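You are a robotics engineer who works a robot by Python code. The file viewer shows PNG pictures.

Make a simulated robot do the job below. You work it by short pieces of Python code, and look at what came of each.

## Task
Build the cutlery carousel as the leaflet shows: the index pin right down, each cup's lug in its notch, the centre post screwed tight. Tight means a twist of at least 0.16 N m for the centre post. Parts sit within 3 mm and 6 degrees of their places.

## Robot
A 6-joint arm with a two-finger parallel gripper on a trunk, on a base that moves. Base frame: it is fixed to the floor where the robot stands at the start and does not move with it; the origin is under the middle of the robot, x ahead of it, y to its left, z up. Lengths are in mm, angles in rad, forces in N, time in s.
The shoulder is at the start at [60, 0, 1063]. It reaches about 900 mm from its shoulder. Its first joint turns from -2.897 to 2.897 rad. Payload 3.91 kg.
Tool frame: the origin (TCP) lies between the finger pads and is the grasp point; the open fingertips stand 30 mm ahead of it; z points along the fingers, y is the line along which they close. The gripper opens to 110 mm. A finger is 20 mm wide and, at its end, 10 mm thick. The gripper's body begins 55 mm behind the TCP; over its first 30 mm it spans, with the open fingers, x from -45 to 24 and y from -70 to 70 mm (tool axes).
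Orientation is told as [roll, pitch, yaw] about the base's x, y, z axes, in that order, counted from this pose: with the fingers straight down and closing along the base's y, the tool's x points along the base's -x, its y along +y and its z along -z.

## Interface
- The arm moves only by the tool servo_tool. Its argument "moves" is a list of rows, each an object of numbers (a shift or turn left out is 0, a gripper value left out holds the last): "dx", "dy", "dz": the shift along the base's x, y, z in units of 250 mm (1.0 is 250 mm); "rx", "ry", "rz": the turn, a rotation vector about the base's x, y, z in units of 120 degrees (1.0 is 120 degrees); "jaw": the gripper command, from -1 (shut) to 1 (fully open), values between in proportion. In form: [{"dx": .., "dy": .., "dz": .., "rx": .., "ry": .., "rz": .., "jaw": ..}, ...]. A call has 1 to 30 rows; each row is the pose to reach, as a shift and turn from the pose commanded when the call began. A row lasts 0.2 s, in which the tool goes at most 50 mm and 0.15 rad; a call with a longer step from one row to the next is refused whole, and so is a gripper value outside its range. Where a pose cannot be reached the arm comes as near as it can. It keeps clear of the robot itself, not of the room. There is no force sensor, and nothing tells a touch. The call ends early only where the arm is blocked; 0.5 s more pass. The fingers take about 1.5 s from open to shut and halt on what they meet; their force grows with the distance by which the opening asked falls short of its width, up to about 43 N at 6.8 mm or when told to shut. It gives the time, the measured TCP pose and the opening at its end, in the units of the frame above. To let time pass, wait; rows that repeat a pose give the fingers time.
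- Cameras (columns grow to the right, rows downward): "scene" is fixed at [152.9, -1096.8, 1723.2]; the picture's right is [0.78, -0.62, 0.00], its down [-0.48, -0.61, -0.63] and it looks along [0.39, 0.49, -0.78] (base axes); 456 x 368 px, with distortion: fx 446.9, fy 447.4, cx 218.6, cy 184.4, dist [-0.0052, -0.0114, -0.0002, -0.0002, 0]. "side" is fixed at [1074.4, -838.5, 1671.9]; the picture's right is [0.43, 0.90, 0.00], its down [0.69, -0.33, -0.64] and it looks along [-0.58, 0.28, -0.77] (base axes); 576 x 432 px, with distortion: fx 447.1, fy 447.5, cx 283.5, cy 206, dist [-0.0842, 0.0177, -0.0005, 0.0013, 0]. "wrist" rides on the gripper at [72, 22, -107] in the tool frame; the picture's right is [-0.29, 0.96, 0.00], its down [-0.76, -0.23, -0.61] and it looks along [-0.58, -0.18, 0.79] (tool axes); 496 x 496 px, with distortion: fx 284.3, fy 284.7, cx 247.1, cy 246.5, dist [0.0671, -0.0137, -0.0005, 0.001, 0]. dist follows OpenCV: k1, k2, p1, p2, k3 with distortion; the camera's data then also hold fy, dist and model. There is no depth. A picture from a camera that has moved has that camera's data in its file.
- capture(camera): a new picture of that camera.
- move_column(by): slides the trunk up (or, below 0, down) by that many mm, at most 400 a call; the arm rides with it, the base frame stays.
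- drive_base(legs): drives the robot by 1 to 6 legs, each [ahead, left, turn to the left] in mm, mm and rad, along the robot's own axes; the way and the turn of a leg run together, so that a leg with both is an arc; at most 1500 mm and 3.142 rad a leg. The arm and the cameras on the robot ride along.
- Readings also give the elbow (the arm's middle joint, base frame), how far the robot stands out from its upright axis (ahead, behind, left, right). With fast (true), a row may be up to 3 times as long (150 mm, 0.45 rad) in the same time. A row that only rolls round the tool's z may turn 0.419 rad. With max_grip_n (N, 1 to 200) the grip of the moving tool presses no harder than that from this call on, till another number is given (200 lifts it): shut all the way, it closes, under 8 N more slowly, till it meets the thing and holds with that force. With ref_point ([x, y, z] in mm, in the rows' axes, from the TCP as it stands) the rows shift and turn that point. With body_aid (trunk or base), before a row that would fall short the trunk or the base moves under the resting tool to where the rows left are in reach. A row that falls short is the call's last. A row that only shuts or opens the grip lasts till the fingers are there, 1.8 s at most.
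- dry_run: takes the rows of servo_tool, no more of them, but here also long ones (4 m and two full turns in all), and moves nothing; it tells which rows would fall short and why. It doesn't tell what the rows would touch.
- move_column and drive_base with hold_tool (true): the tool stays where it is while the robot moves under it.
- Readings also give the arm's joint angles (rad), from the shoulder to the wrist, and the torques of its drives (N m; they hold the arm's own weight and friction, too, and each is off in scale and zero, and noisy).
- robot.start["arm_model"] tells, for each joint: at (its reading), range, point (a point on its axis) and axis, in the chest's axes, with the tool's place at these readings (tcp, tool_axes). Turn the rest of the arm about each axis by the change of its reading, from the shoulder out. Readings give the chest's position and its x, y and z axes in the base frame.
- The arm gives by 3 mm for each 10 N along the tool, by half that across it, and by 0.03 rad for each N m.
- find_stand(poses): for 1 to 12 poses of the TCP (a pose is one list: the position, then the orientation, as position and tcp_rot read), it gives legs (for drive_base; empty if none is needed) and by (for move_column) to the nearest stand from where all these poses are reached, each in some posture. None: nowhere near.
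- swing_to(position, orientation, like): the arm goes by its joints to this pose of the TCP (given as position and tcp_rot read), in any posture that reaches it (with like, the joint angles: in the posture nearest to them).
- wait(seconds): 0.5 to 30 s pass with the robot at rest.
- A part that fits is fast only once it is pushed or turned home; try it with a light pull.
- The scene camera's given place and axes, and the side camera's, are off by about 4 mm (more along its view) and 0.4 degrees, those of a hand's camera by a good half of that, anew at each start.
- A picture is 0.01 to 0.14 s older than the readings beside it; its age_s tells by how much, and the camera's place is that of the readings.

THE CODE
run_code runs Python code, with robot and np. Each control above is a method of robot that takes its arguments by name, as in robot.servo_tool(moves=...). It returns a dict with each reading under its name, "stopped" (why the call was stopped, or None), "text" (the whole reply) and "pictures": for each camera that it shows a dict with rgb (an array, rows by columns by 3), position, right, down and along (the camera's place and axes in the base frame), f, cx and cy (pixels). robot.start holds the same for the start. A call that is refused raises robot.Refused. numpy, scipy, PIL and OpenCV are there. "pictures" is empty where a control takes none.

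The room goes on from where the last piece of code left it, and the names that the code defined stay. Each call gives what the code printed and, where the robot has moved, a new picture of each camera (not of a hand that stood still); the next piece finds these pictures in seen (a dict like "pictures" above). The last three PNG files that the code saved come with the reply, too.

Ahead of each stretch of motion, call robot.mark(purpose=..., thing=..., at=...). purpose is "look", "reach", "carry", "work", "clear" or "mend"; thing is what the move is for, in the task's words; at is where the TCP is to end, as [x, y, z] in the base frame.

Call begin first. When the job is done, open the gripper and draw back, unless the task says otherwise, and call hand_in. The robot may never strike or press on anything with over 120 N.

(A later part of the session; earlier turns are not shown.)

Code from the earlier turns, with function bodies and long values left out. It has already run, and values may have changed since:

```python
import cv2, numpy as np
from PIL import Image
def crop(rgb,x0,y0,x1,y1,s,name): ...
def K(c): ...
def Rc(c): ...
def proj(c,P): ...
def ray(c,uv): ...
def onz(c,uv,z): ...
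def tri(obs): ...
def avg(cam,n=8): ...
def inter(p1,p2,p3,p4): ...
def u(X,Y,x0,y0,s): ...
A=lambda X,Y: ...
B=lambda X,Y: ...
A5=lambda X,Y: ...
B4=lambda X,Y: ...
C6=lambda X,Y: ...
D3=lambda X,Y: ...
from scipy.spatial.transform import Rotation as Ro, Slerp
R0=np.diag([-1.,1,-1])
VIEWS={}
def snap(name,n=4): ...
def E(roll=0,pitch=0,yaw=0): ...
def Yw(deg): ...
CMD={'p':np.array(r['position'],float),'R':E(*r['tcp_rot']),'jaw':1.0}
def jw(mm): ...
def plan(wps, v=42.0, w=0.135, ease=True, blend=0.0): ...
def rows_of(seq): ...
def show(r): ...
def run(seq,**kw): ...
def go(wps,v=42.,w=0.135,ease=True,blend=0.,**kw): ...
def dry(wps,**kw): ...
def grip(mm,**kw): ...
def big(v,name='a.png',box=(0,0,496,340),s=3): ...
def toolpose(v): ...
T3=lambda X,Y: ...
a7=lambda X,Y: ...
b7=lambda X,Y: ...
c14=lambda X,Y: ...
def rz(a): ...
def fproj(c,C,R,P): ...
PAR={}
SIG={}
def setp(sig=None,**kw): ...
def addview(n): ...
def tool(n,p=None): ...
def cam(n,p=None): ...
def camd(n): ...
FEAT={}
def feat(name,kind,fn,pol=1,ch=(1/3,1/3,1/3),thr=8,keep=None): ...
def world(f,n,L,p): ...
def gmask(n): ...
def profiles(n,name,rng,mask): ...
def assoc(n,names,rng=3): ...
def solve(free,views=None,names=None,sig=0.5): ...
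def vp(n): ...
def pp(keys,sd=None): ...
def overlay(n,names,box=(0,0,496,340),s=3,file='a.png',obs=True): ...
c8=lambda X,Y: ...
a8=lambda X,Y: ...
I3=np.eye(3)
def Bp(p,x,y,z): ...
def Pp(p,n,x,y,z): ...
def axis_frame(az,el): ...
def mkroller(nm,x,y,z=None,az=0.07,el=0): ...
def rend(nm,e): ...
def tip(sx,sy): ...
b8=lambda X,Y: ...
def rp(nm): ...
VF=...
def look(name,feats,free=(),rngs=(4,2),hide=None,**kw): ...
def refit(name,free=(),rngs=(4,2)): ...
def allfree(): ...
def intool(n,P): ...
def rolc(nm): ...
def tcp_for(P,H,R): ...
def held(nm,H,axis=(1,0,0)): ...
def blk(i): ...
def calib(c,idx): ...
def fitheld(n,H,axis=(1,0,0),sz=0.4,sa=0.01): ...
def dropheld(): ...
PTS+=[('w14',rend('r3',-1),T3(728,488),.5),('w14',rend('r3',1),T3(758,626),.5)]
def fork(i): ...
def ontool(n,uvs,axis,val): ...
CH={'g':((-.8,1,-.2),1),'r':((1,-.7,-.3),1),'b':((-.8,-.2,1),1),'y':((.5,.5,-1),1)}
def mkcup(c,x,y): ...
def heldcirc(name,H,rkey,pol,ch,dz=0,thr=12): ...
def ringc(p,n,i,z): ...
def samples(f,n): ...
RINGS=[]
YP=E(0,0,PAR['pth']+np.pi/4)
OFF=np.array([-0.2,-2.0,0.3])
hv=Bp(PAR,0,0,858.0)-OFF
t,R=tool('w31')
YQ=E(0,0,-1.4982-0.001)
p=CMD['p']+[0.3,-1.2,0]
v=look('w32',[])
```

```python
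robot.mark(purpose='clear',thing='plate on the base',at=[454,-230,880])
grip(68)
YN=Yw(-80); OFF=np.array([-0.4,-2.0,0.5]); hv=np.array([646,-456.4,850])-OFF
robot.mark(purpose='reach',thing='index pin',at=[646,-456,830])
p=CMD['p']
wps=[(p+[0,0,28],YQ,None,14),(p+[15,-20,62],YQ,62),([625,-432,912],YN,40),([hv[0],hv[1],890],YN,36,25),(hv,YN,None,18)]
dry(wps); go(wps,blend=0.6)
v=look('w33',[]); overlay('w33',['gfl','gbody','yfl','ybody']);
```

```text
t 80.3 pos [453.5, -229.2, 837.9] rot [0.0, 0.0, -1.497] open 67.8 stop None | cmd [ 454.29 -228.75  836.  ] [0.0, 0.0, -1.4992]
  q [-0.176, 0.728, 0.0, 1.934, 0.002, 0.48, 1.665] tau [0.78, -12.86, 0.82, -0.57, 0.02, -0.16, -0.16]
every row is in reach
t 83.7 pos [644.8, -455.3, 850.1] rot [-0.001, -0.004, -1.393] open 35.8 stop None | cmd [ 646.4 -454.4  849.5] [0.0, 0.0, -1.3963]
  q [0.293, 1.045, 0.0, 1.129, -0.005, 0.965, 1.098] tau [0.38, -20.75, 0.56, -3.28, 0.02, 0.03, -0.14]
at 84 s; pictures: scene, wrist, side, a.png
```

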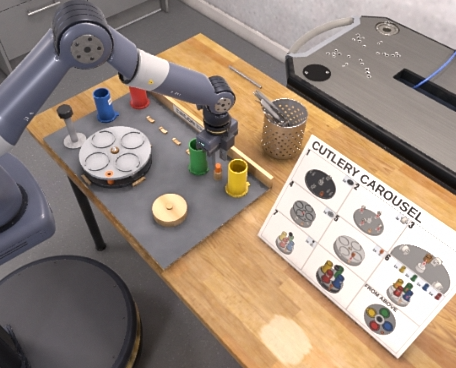

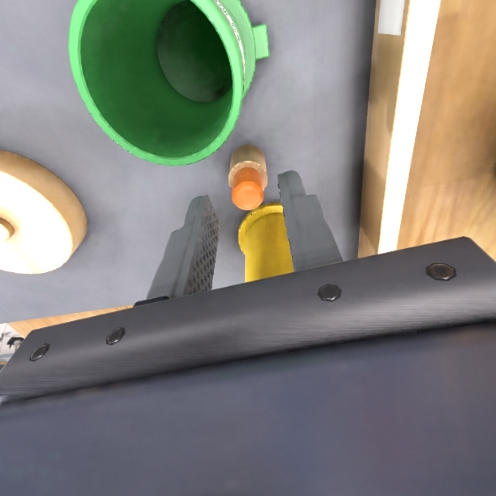

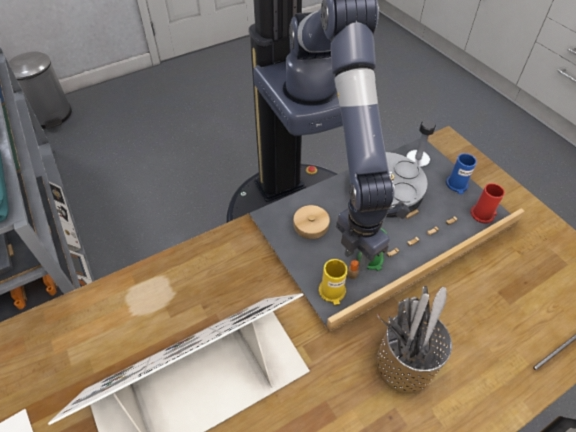

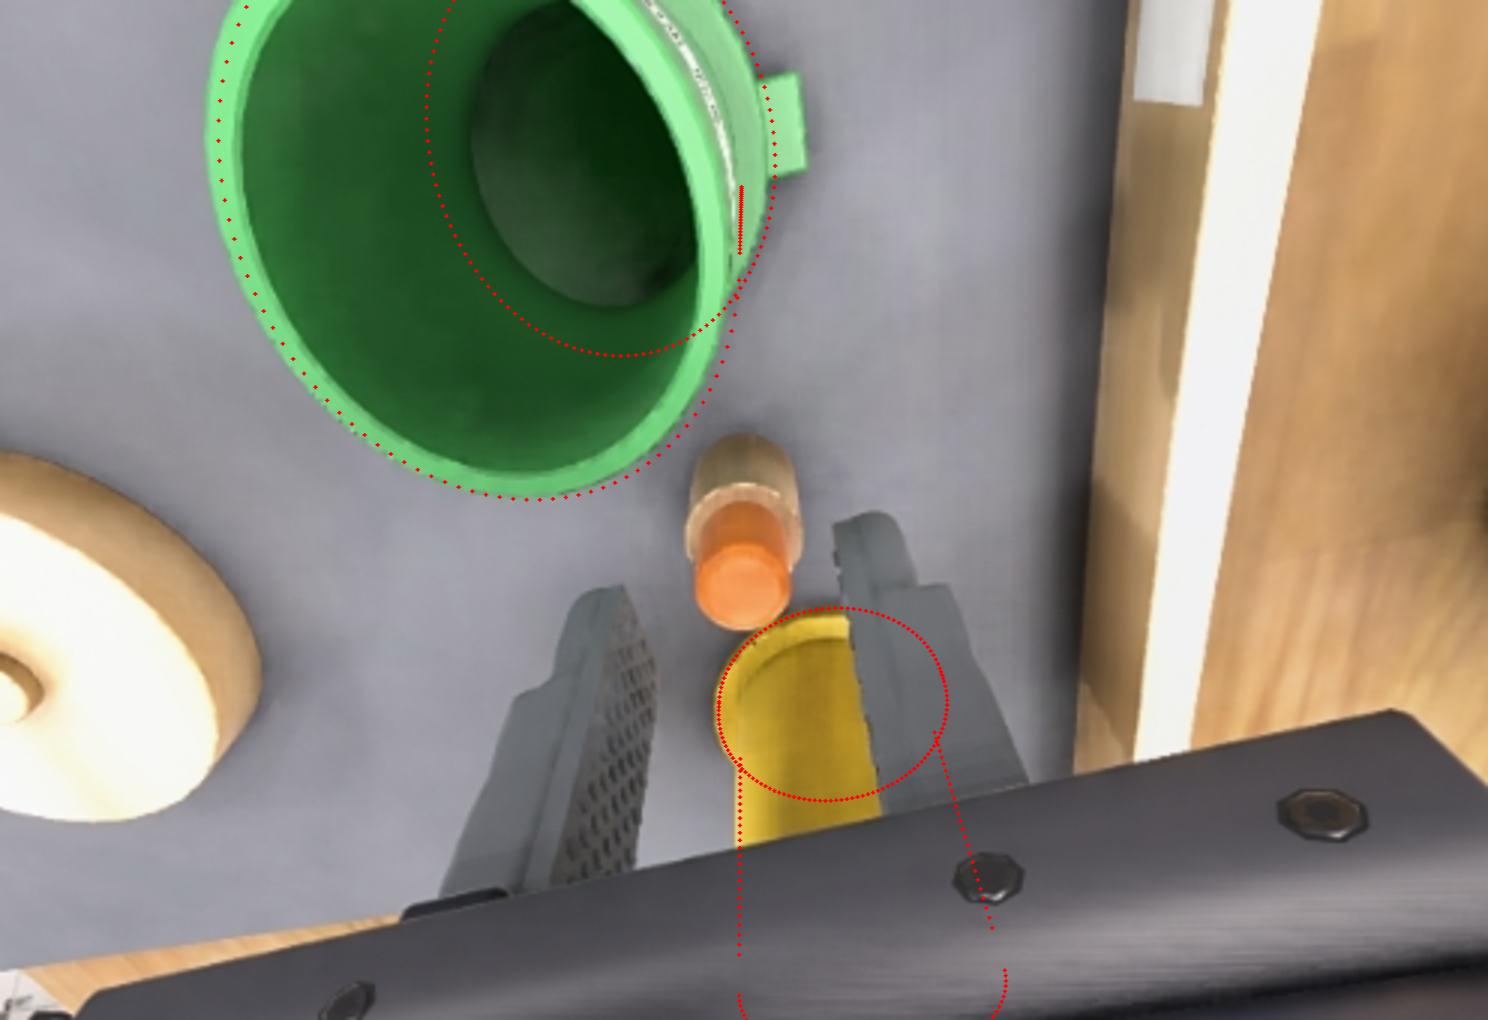

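```python
for c in 'grby':
    feat(c+'top','circ',lambda p,n,c=c:(np.array([p['cup'+c+'x'],p['cup'+c+'y'],p['zC']]),I3,np.array([p['rC'],p['rC'],0])),1,ch=CH[c][0],thr=10)
    feat(c+'in','circ',lambda p,n,c=c:(np.array([p['cup'+c+'x'],p['cup'+c+'y'],p['zC']]),I3,np.array([p['rCi'],p['rCi'],0])),-1,thr=15)
setp(3,nx=646,ny=-456.4,nzt=813,nzh=795,nr=8,nrh=11); SIG['nx']=SIG['ny']=1.0
ZM=761.9
feat('pinhead','cyl',lambda p,n:(np.array([p['nx'],p['ny'],(p['nzt']+p['nzh'])/2]),I3,np.array([p['nr'],p['nr'],(p['nzt']-p['nzh'])/2])),1,ch=(1,-.5,-.5),thr=8)
feat('holder','cyl',lambda p,n:(np.array([p['nx'],p['ny'],(ZM+p['nzh'])/2]),I3,np.array([p['nrh'],p['nrh'],(p['nzh']-ZM)/2])),1,ch=(1,0,-1),thr=6,keep=lambda L:(L[:,2]<.9))
feat('holdtop','circ',lambda p,n:(np.array([p['nx'],p['ny'],p['nzh']]),I3,np.array([p['nrh']-.4,p['nrh']-.4,0])),1,thr=8); FEAT['holdtop']['keep2']=lambda L,d:d>-.15
VF['w33']=['gtop','gin']; refit('w33',['rCi'],rngs=(6,3,2))
VF['w33']+=['pinhead','holder','holdtop','yfl','ybody']
PIN='nx ny nzt nzh nr nrh'.split()
refit('w33',PIN+['cupyx','cupyy'],rngs=(5,3,2))
a=overlay('w33',['pinhead','holder','holdtop'],(215,135,285,220),12,None); b=np.array(crop(VIEWS['w33']['rgb'],215,135,285,220,12,'t.jpg'))
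Image.fromarray(np.hstack([a,b])).save('a.png')
```

```text
w33 (140, 0.14391638359447934) tool [ 646.03 -455.45  850.04] [-0.001, -0.0054, -1.3921] minus cmd [-0.37 -1.05  0.54]
rCi=21.93±0.03
w33 (328, 0.16518716774371617) tool [ 646.03 -455.45  850.03] [-0.0014, -0.0052, -1.3921] minus cmd [-0.37 -1.05  0.53]
nx=646.15±0.08  ny=-457.30±0.17  nzt=811.44±0.38  nzh=789.95±0.42  nr=8.80±0.07  nrh=12.22±0.08  cupyx=661.85±0.13  cupyy=-521.89±0.18
at 84 s; pictures: a.png
```

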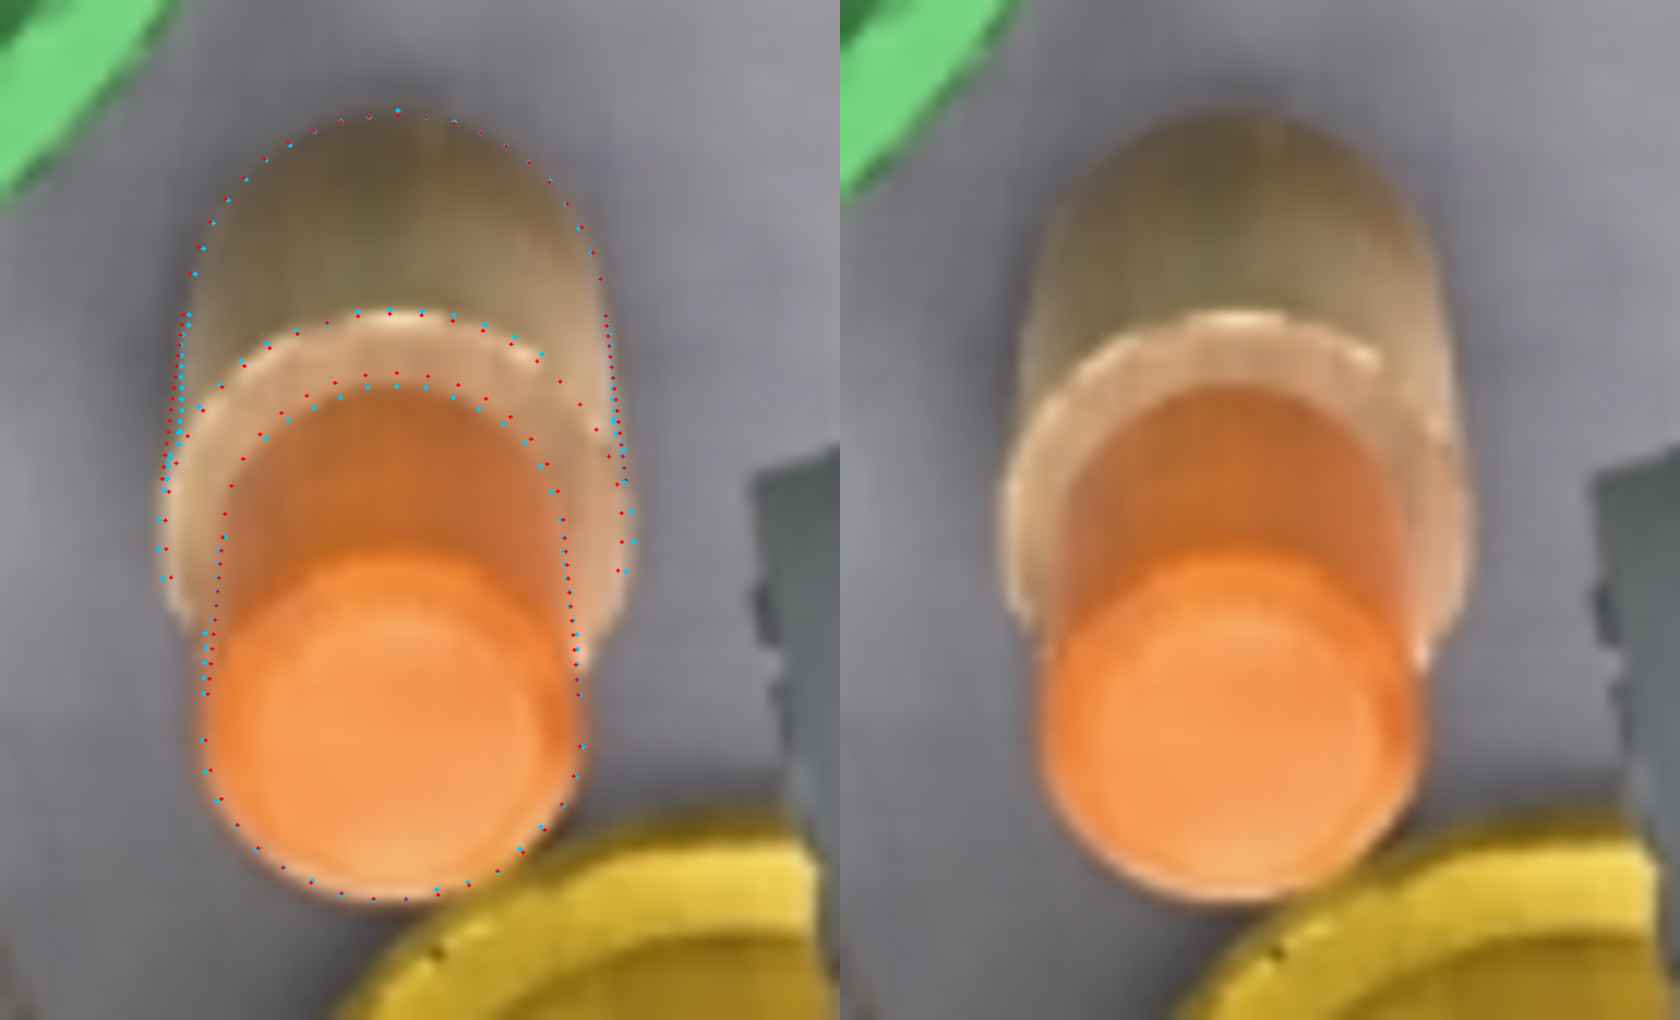

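```python
T=np.array([PAR['nx'],PAR['ny'],826.]); t,R=tool('w33'); p=CMD['p']+(T-t)*[.8,.8,1]+[0,0,-.4]
go([(p,YN,28)],v=11)
grip(0,max_grip_n=30)
v=look('w34',['gtop','gin','yfl','ybody','holder'],rngs=(5,2)); H=intool('w34',[PAR['nx'],PAR['ny'],PAR['nzh']]); print(H)
overlay('w34',VF['w34']+['pinhead']);
```

```text
t 85.3 pos [645.0, -457.6, 823.8] rot [-0.001, 0.003, -1.393] open 27.9 stop None | cmd [ 646.5  -455.88  825.07] [0.0, 0.0, -1.3963]
  q [0.3, 1.096, 0.0, 1.119, 0.003, 0.929, 1.086] tau [-0.46, -20.26, 0.48, -3.58, 0.05, -0.02, -0.07]
t 86.0 pos [645.4, -457.8, 824.1] rot [-0.004, 0.004, -1.393] open 16.5 stop None | cmd [ 646.5  -455.88  825.07] [0.0, 0.0, -1.3963]
  q [0.298, 1.096, 0.0, 1.115, 0.003, 0.934, 1.086] tau [0.53, -20.05, 0.34, -3.68, 0.02, 0.08, -0.16]
w34 (194, 0.12822420238571453) tool [ 646.46 -457.86  825.37] [-0.0031, 0.003, -1.3934] minus cmd [-0.04 -1.98  0.3 ]
[ 0.5  -0.09 35.43]
at 86 s; pictures: scene, wrist, side, a.png
```

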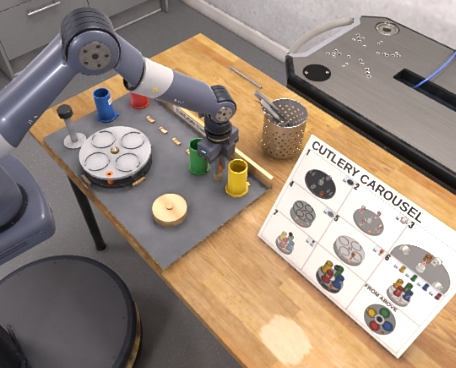

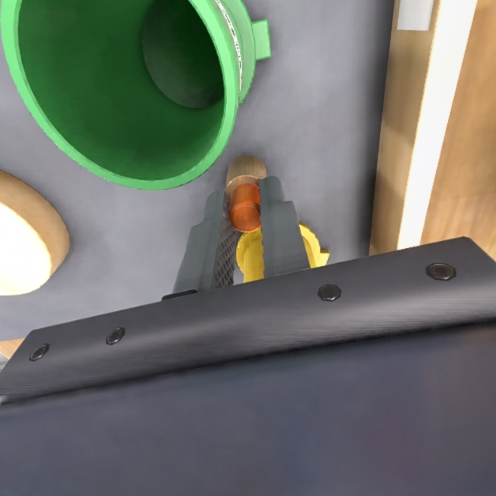

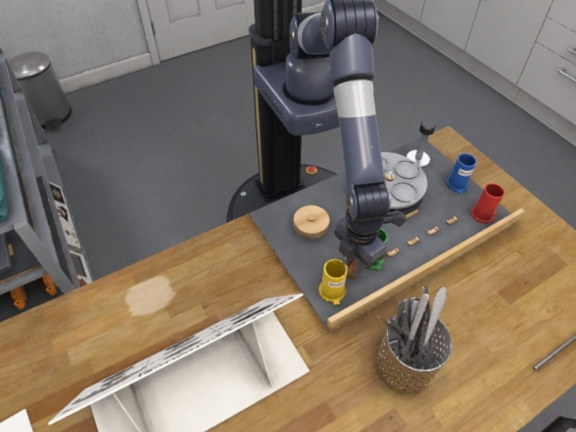

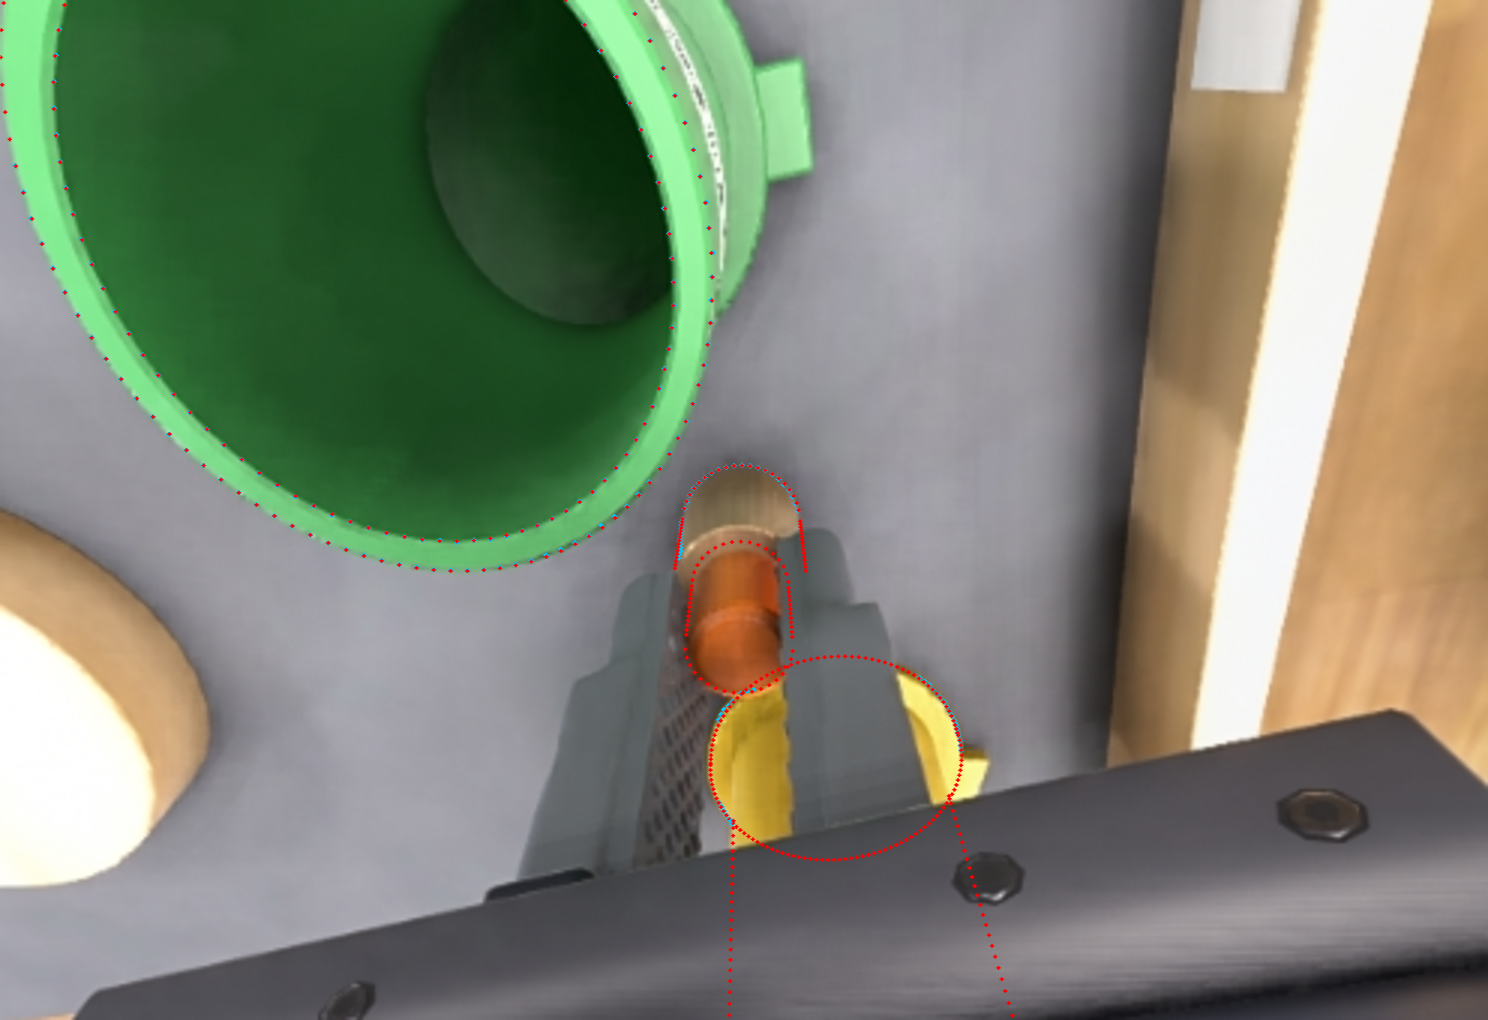

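```python
HOLE=Bp(PAR,PAR['sx'],PAR['sy'],807.7); print(HOLE)
assert np.linalg.norm(HOLE[:2]-[398,-294])<3
T=tcp_for(HOLE,H,YN); OFF=np.array([-0.2,-1.4,0.3]); hv=T-OFF+[0,0,33]
robot.mark(purpose='carry',thing='index pin into its hole',at=T.round().tolist())
p=CMD['p']
go([(p+[0,0,36],YN,None,13),([590,-458,900],YN,None,32),([420,-312,900],YN),([hv[0],hv[1],890],YN,None,22),(hv,YN,None,12)],blend=0.45)
setp(2,px2=PAR['bx'],py2=PAR['by'],zt2=807.7); setp(0.02,pth2=-2.284)
v=look('w35',[],plate='2'); overlay('w35',['plate','oring']+RINGS); crop(v['rgb'],205,135,295,245,10,'b.png')
```

```text
[ 398.27 -293.7   807.7 ]
t 89.1 pos [397.9, -292.7, 876.0] rot [-0.002, 0.004, -1.393] open 16.5 stop None | cmd [ 398.64 -292.77  875.83] [0.0, 0.0, -1.3963]
  q [0.01, 0.524, 0.0, 2.128, 0.007, 0.492, 1.372] tau [0.47, -11.2, 0.9, -1.1, 0.06, 0.01, -0.12]
at 89 s; pictures: scene, wrist, side, a.png, b.png
```

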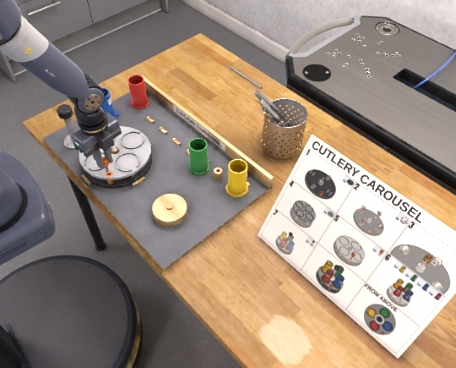

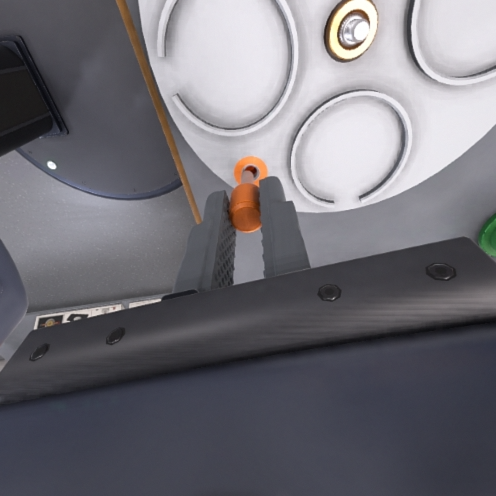

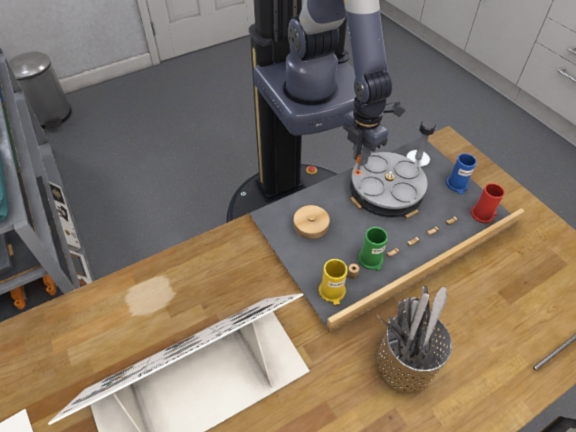

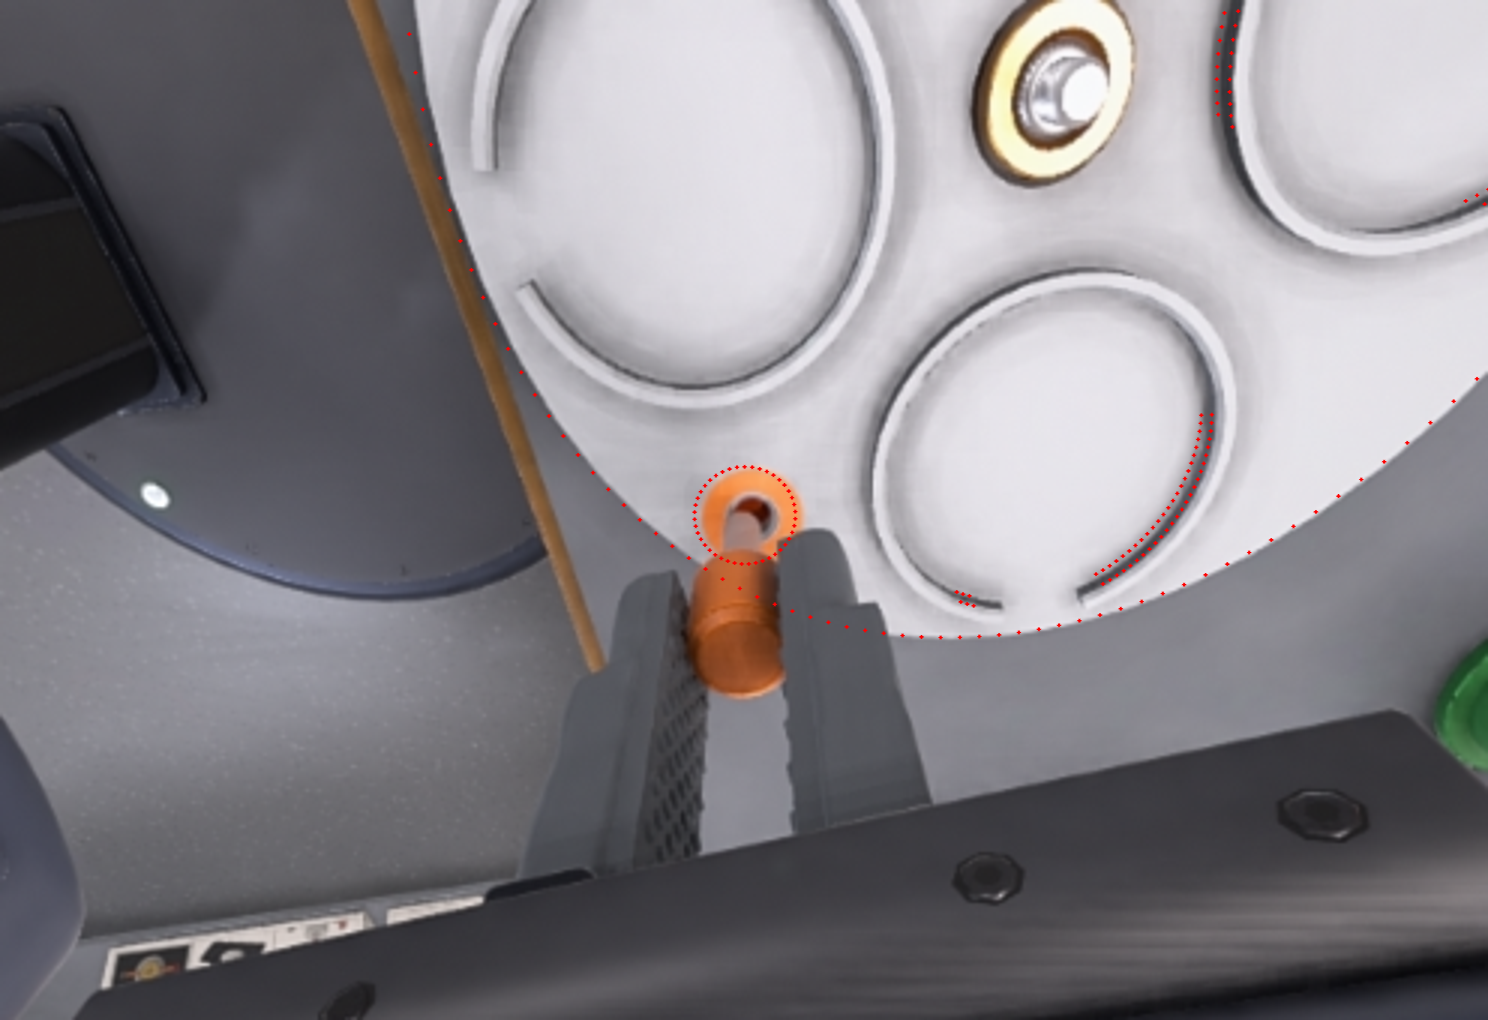

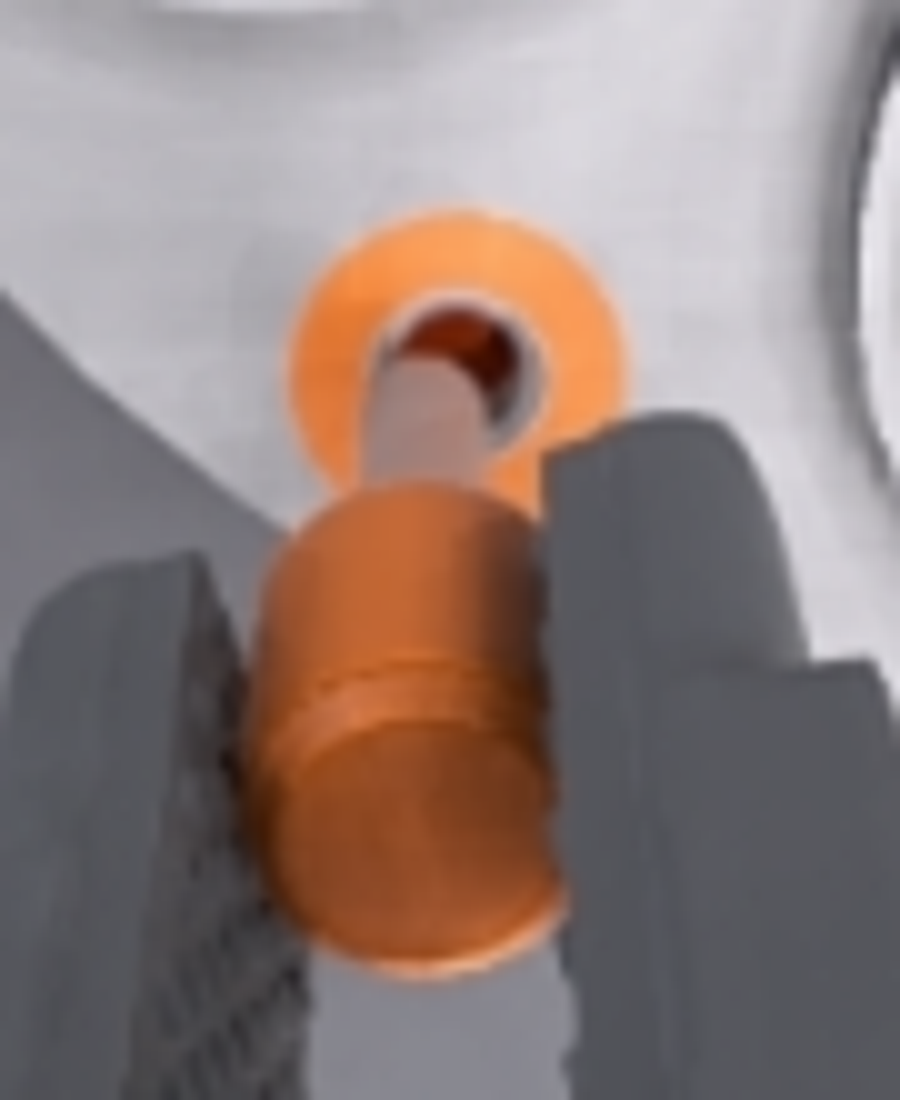

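```python
setp(1,zU=813.3)
feat('bush2','circ',lambda p,n:(Bp(p,0,0,p['zU']),I3,np.array([p['ru'],p['ru'],0])),1,ch=(0,1,0),thr=15)
feat('bush2in','circ',lambda p,n:(Bp(p,0,0,p['zU']),I3,np.array([p['rv'],p['rv'],0])),-1,ch=(0,1,0),thr=15)
setp(0.4,px2=PAR['bx'],py2=PAR['by']); setp(0.6,zt2=807.7)
VIEWS['w35']['hide']=[[[228,182],[240,182],[240,168],[254,168],[256,182],[266,186],[266,236],[228,236]]]
VF['w35']=['plate','oring','stud','bush2','bush2in','gfl']+RINGS
PL2=['px2','py2','zt2','pth2','zU']
refit('w35',PL2,rngs=(4,2))
hole=Pp(PAR,'w35',85.0,0,0); print('hole',hole,'socket',HOLE)
VIEWS['w35']['hide']=[]
setp(1,hx=H[0],hy=H[1]); setp(.5,hz=H[2]); setp(3,sl=26); setp(.5,sr=3.5); setp(1,hl=21.5); setp(.01,hta=0,htb=0)
def hfr(p,n): t,R=tool(n,p); return t+R@[p['hx'],p['hy'],p['hz']], R@cv2.Rodrigues(np.array([p['hta'],p['htb'],0]))[0]
feat('h','cyl',lambda p,n:(hfr(p,n)[0]-hfr(p,n)[1][:,2]*p['hl']/2,hfr(p,n)[1],np.array([p['nr'],p['nr'],p['hl']/2])),1,ch=(1,-.5,-.5),thr=8,keep=lambda L:L[:,2]<.95)
feat('hax','cyl',lambda p,n:(hfr(p,n)[0]+hfr(p,n)[1][:,2]*p['sl']/2,hfr(p,n)[1],np.array([p['sr'],p['sr'],p['sl']/2])),1,ch=(-.5,0,1),thr=8,keep=lambda L:L[:,2]>0)
for rng in (3,2):
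    assoc('w35',['h','hax'],rng); o=solve('hx hy hz sl sr hl hta htb'.split(),views=['w35'],names=['h','hax'])
pp('hx hy hz sl sr hl hta htb'.split(),o[2]); c,A=hfr(PAR,'w35'); print('tip',c+A[:,2]*PAR['sl'],'head',c)
overlay('w35',['h','hax','oring'],(215,145,285,245),11); dropheld()
```

```text
w35 (243, 0.17254602167919172) tool [ 397.35 -293.02  877.91] [-0.0025, 0.0025, -1.3923] minus cmd [-1.29 -0.25  2.08]
px2=454.44±0.11  py2=-229.84±0.09  zt2=808.07±0.24  pth2=-2.2787  zU=814.72±0.27
hole [ 399.17 -294.41  808.07] socket [ 398.27 -293.7   807.7 ]
hx=-0.07±0.55  hy=-0.10±0.26  hz=35.32±0.48  sl=26.28±1.49  sr=3.87±0.17  hl=21.97±0.79  hta=-0.0015  htb=0.0011
tip [ 397.12 -292.95  816.31] head [ 397.16 -293.04  842.59]
at 89 s; pictures: a.png
```

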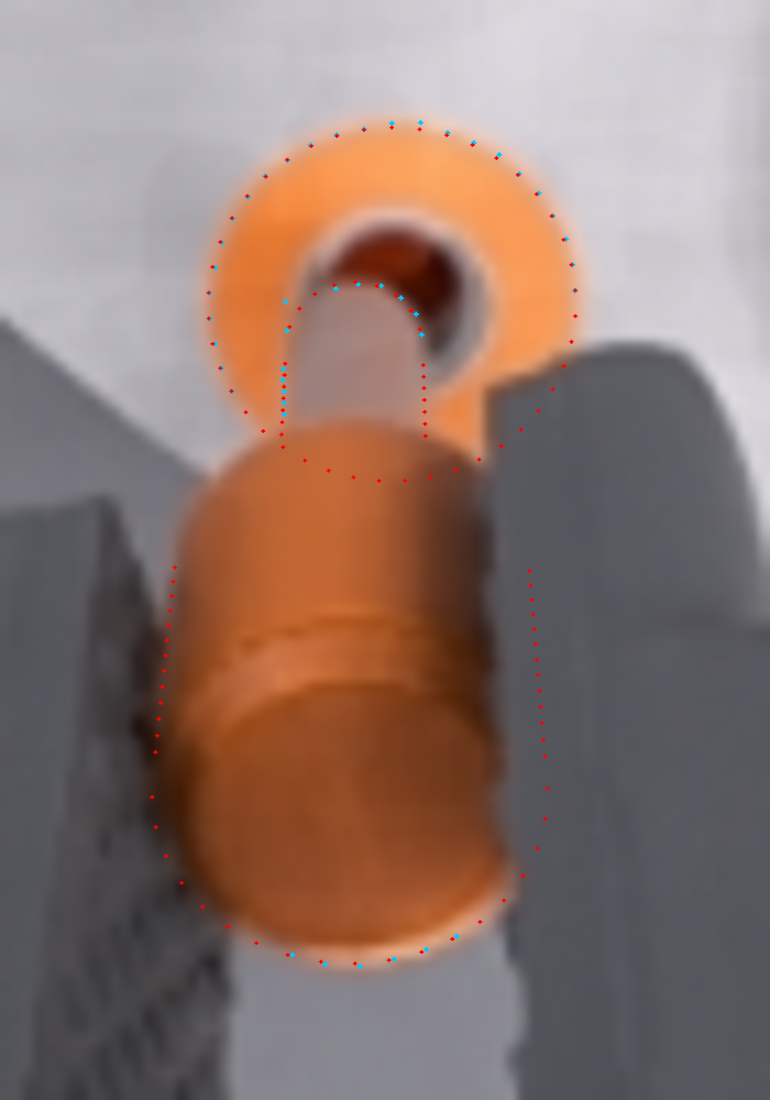

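```python
p=CMD['p']+[1.2,-0.7,0]
go([(p+[0,0,-3],YN,None,3),(p+[0,0,-13.5],YN,None,4)])
VF36=VF['w35']
setp(0.4,px3=PAR['bx'],py3=PAR['by']); setp(0.6,zt3=807.7); setp(0.02,pth3=-2.28)
v=look('w36',VF36,['px3','py3','zt3','pth3'],plate='3',hide=[[[228,182],[238,182],[238,172],[254,172],[256,182],[266,186],[266,236],[228,236]]])
c,A=hfr(PAR,'w36'); print('tip',c+A[:,2]*PAR['sl'],'hole',Pp(PAR,'w36',85.0,0,0),'socket',HOLE)
overlay('w36',['h','hax','oring'],(215,145,285,245),11);
```

```text
t 90.5 pos [399.5, -294.3, 863.4] rot [-0.002, 0.004, -1.393] open 16.5 stop None | cmd [ 399.84 -293.47  862.33] [0.0, 0.0, -1.3963]
  q [0.014, 0.574, 0.0, 2.124, 0.007, 0.443, 1.367] tau [0.02, -11.56, 0.72, -0.76, 0.08, -0.12, -0.09]
w36 (219, 0.17393060393926144) tool [ 398.95 -294.3   863.79] [-0.0025, 0.0028, -1.3924] minus cmd [-0.89 -0.82  1.46]
px3=454.20±0.10  py3=-229.77±0.09  zt3=808.43±0.25  pth3=-2.2822
tip [ 398.72 -294.2   802.19] hole [ 398.7  -294.16  808.43] socket [ 398.27 -293.7   807.7 ]
at 91 s; pictures: scene, wrist, side, a.png
```

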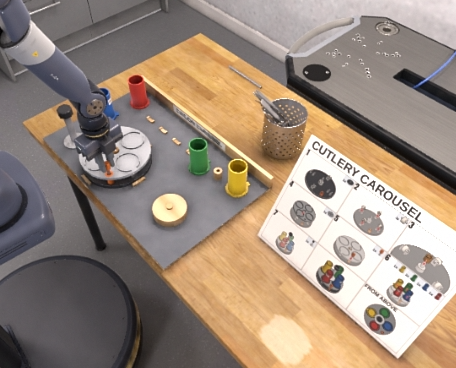

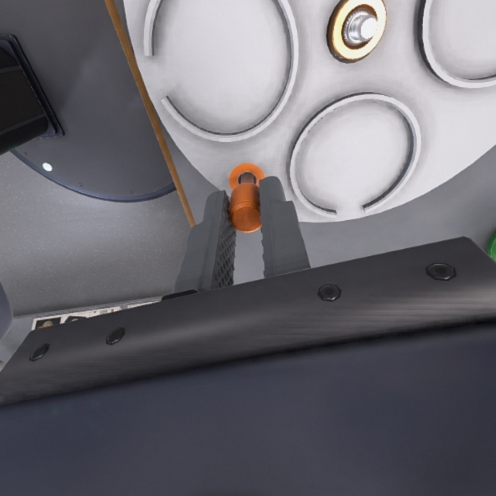

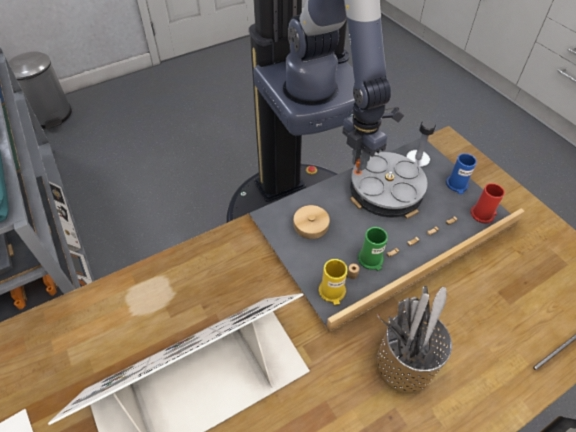

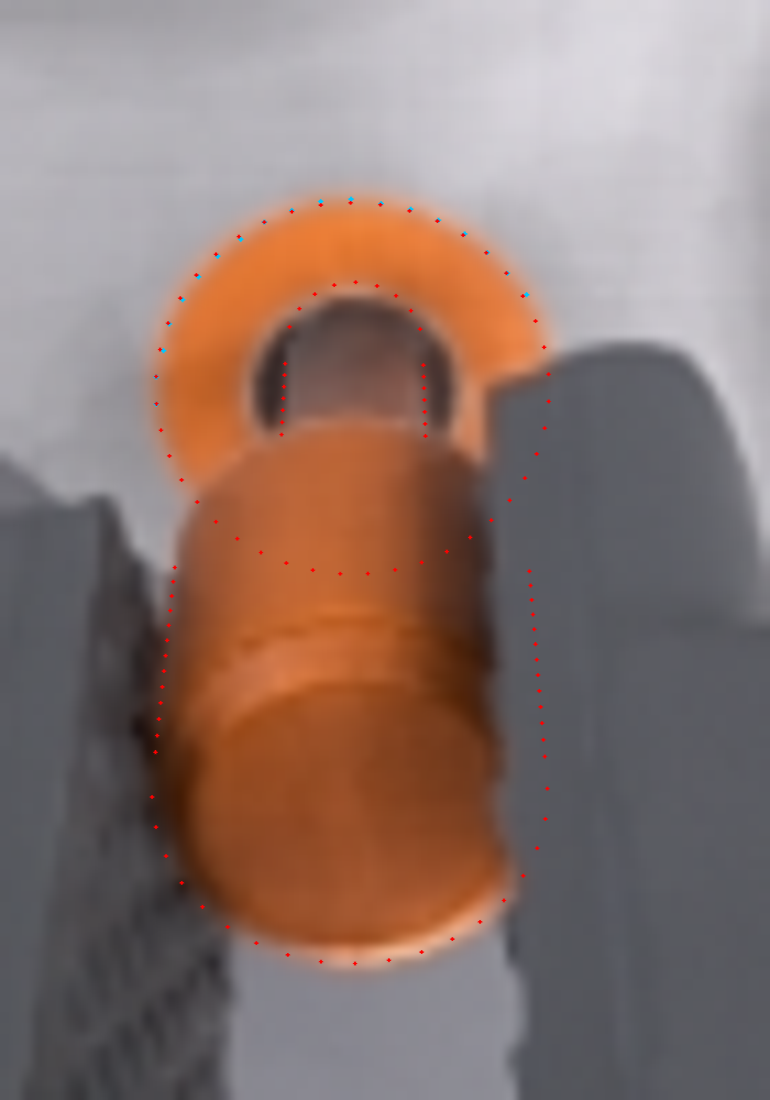

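```python
robot.mark(purpose='work',thing='index pin right down',at=[398,-294,843])
p=CMD['p']+[-0.4,0.4,0]
go([(p+[0,0,-4],YN,None,4),(p+[0,0,-21.5],YN,None,4)])
setp(0.4,px4=PAR['bx'],py4=PAR['by']); setp(0.6,zt4=807.7); setp(0.02,pth4=-2.28)
v=look('w37',[f for f in VF36 if f!='oring'],['px4','py4','zt4','pth4'],plate='4',hide=[[[226,176],[266,176],[266,236],[226,236]]])
c,A=hfr(PAR,'w37'); print('head underside',c,'hole',Pp(PAR,'w37',85.0,0,0),'socket',HOLE)
overlay('w37',['h','oring'],(215,145,285,245),11);
```

```text
t 92.1 pos [399.2, -294.9, 840.7] rot [-0.002, 0.004, -1.393] open 16.5 stop None | cmd [ 399.44 -293.07  840.83] [0.0, 0.0, -1.3963]
  q [0.016, 0.649, 0.0, 2.126, 0.01, 0.37, 1.361] tau [0.62, -11.91, 0.67, -0.73, 0.1, -0.01, -0.13]
w37 (222, 0.2505879787378079) tool [ 398.4  -294.5   842.15] [-0.0025, 0.0028, -1.3928] minus cmd [-1.04 -1.42  1.33]
px4=454.15±0.11  py4=-229.87±0.07  zt4=808.08±0.29  pth4=-2.2848
head underside [ 398.21 -294.5   806.84] hole [ 398.49 -294.11  808.08] socket [ 398.27 -293.7   807.7 ]
at 92 s; pictures: scene, wrist, side, a.png
```

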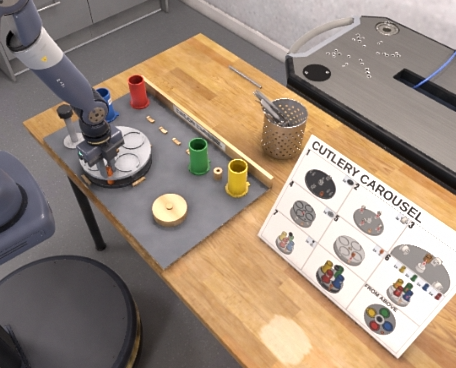

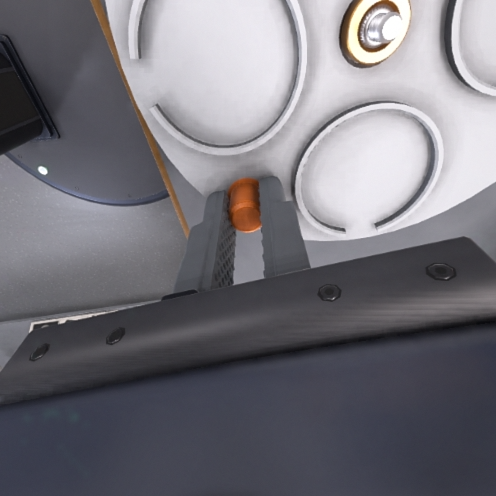

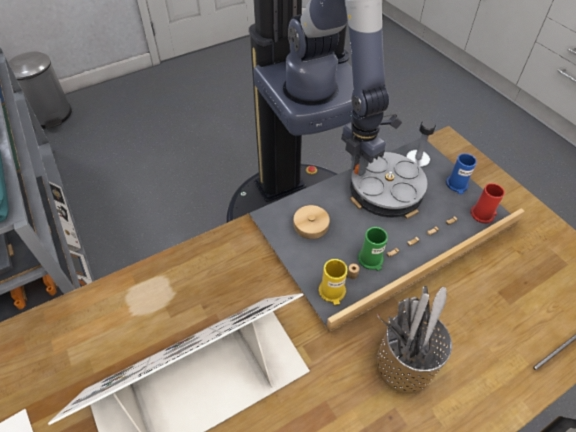

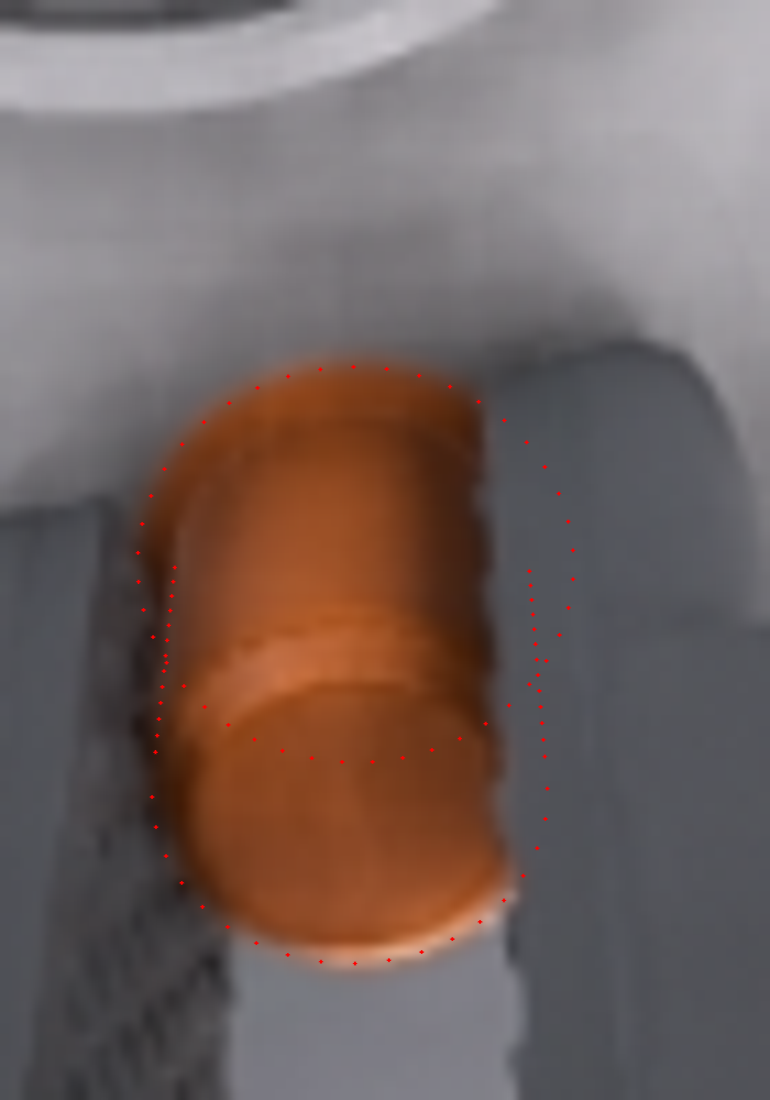

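```python
def PR(p,s): return cv2.Rodrigues(np.array([p.get('pta'+s,0.),p.get('ptb'+s,0.),0.]))[0]@rz(p['pth'+s])
def Pp(p,n,x,y,z):
    s=VIEWS[n].get('plate',''); return np.array([p['px'+s],p['py'+s],p['zt'+s]])+PR(p,s)@np.array([x,y,z])
for i in range(4):
    for nm,rk,top in (('ot','rQo',1),('ob','rQo',0),('it','rQi',1),('ib','rQi',0)):
        FEAT[f'ring{i}{nm}']['fn']=lambda p,n,i=i,rk=rk,top=top:(ringc(p,n,i,p['hQ']*top),PR(p,VIEWS[n].get('plate',''))@rz(np.pi/4+i*np.pi/2),np.array([p[rk],p[rk],0]))
FEAT['plate']['fn']=lambda p,n:(Pp(p,n,0,0,0),PR(p,VIEWS[n].get('plate','')),np.array([p['rP'],p['rP'],0]))
for n,s in (('w35','2'),('w36','3'),('w37','4')):
    setp(0.03,**{'pta'+s:0,'ptb'+s:0})
    refit(n,[k+s for k in ('px','py','zt','pth','pta','ptb')],rngs=(2,2)); print('  hole',Pp(PAR,n,85,0,0),'in tool',intool(n,Pp(PAR,n,85,0,0)))
e=lambda X,Y:u(X,Y,215,145,11)
print('head near bottom edge, if at z=34,35.3:',ontool('w37',[e(355,421)],2,34),ontool('w37',[e(355,421)],2,35.3))
overlay('w37',VF['w37']);
```

```text
w35 (246, 0.18173769547149746) tool [ 397.35 -293.02  877.87] [-0.0023, 0.0024, -1.3924] minus cmd [-1.3  -0.25  2.04]
px2=454.40±0.12  py2=-229.79±0.12  zt2=808.00±0.27  pth2=-2.2782  pta2=-0.0012  ptb2=-0.0019
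  hole [ 399.16 -294.4   807.98] in tool [-1.84  1.7  69.89]
w36 (216, 0.18175777794640297) tool [ 398.95 -294.3   863.82] [-0.0026, 0.0028, -1.3924] minus cmd [-0.9  -0.82  1.49]
px3=454.24±0.13  py3=-229.75±0.12  zt3=808.37±0.28  pth3=-2.2824  pta3=-0.0018  ptb3=0.0017
  hole [ 398.73 -294.12  808.57] in tool [ 0.05 -0.04 55.24]
w37 (226, 0.24144435372104003) tool [ 398.43 -294.51  842.12] [-0.0026, 0.0033, -1.3928] minus cmd [-1.02 -1.44  1.3 ]
px4=454.17±0.12  py4=-229.93±0.07  zt4=808.15±0.30  pth4=-2.2852  pta4=0.0031  ptb4=-0.0006
  hole [ 398.49 -294.14  807.92] in tool [ 0.24  0.21 34.2 ]
head near bottom edge, if at z=34,35.3: [[ 7.98  2.51 34.  ]] [[ 7.4   2.33 35.3 ]]
at 92 s; pictures: a.png
```

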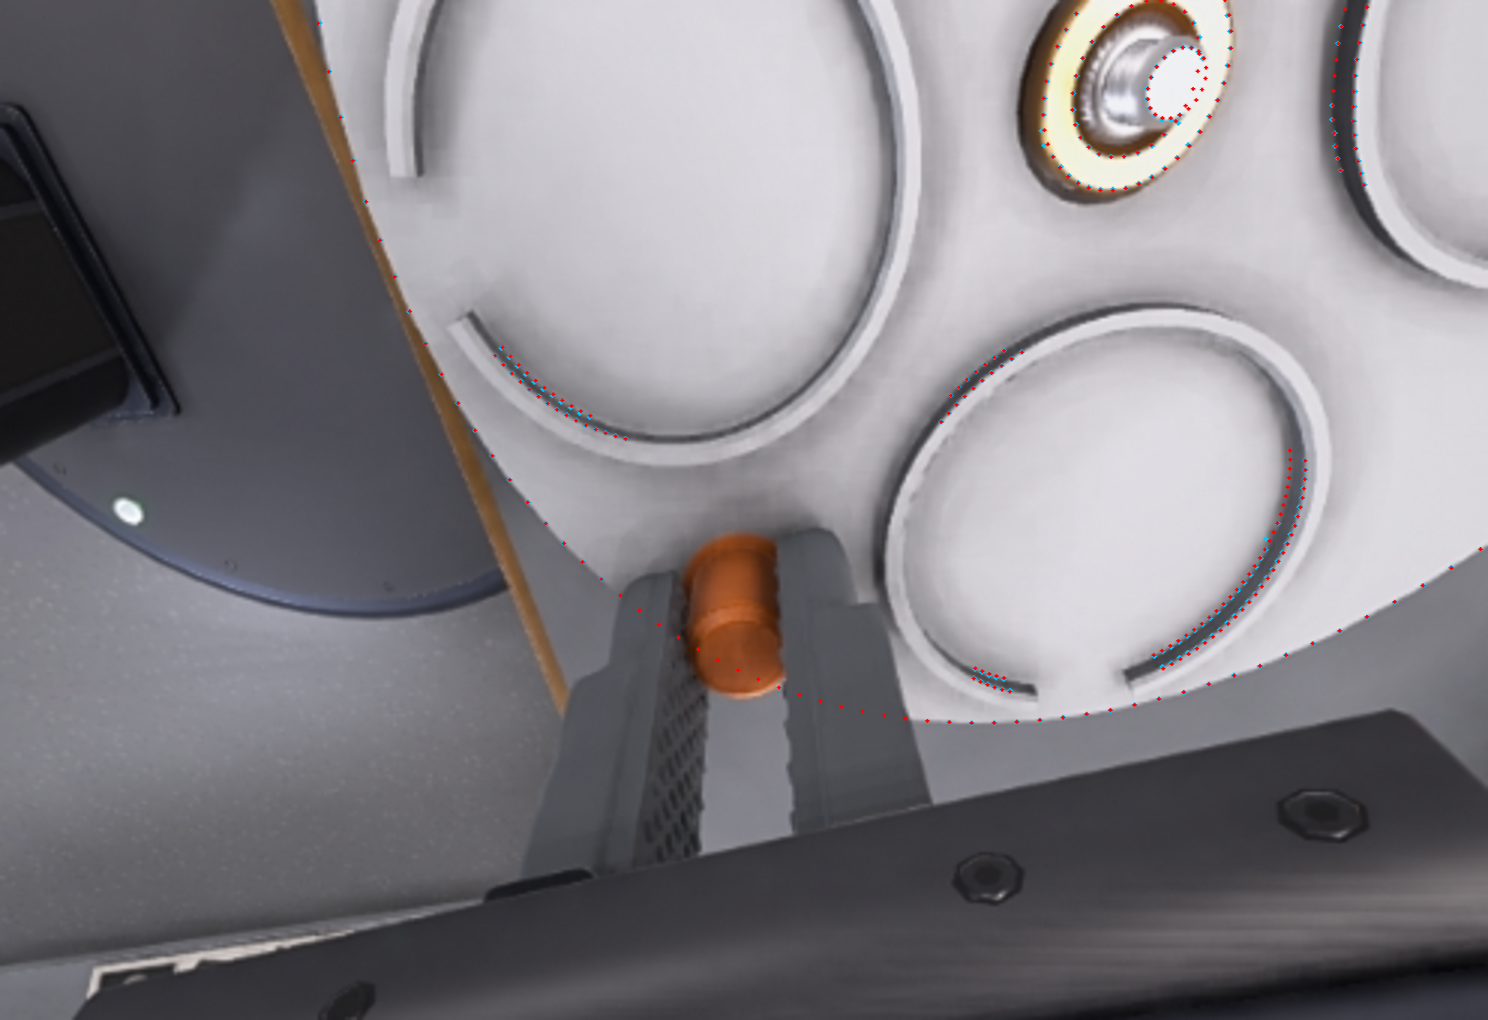

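```python
go([(CMD['p']+[0,0,-2.5],YN,None,1.3)],ease=False)
setp(0.4,px5=PAR['bx'],py5=PAR['by']); setp(0.6,zt5=807.7); setp(0.02,pth5=-2.284,pta5=0,ptb5=0)
v=look('w38',VF['w37'],[k+'5' for k in ('px','py','zt','pth','pta','ptb')],plate='5',hide=[[[226,176],[266,176],[266,236],[226,236]]])
print('  hole',Pp(PAR,'w38',85,0,0),'in tool',intool('w38',Pp(PAR,'w38',85,0,0)))
Image.fromarray(np.hstack([np.array(crop(VIEWS[n]['rgb'],215,160,285,245,9,'t.jpg')) for n in ('w37','w38')])).save('a.png')
```

```text
t 92.6 pos [399.0, -294.6, 840.8] rot [-0.002, 0.004, -1.393] open 16.5 stop None | cmd [ 399.44 -293.07  838.33] [0.0, 0.0, -1.3963]
  q [0.017, 0.653, 0.0, 2.126, 0.012, 0.365, 1.36] tau [0.46, -10.1, 0.34, -0.52, -0.19, -0.14, -0.07]
w38 (242, 0.21883313521721223) tool [ 398.19 -294.62  841.29] [-0.001, 0.0044, -1.3928] minus cmd [-1.25 -1.55  2.97]
px5=454.02±0.12  py5=-229.97±0.07  zt5=808.54±0.29  pth5=-2.2839  pta5=0.0087  ptb5=-0.0040
  hole [ 398.42 -294.26  807.76] in tool [ 0.18  0.32 33.53]
at 93 s; pictures: scene, wrist, side, a.png
```

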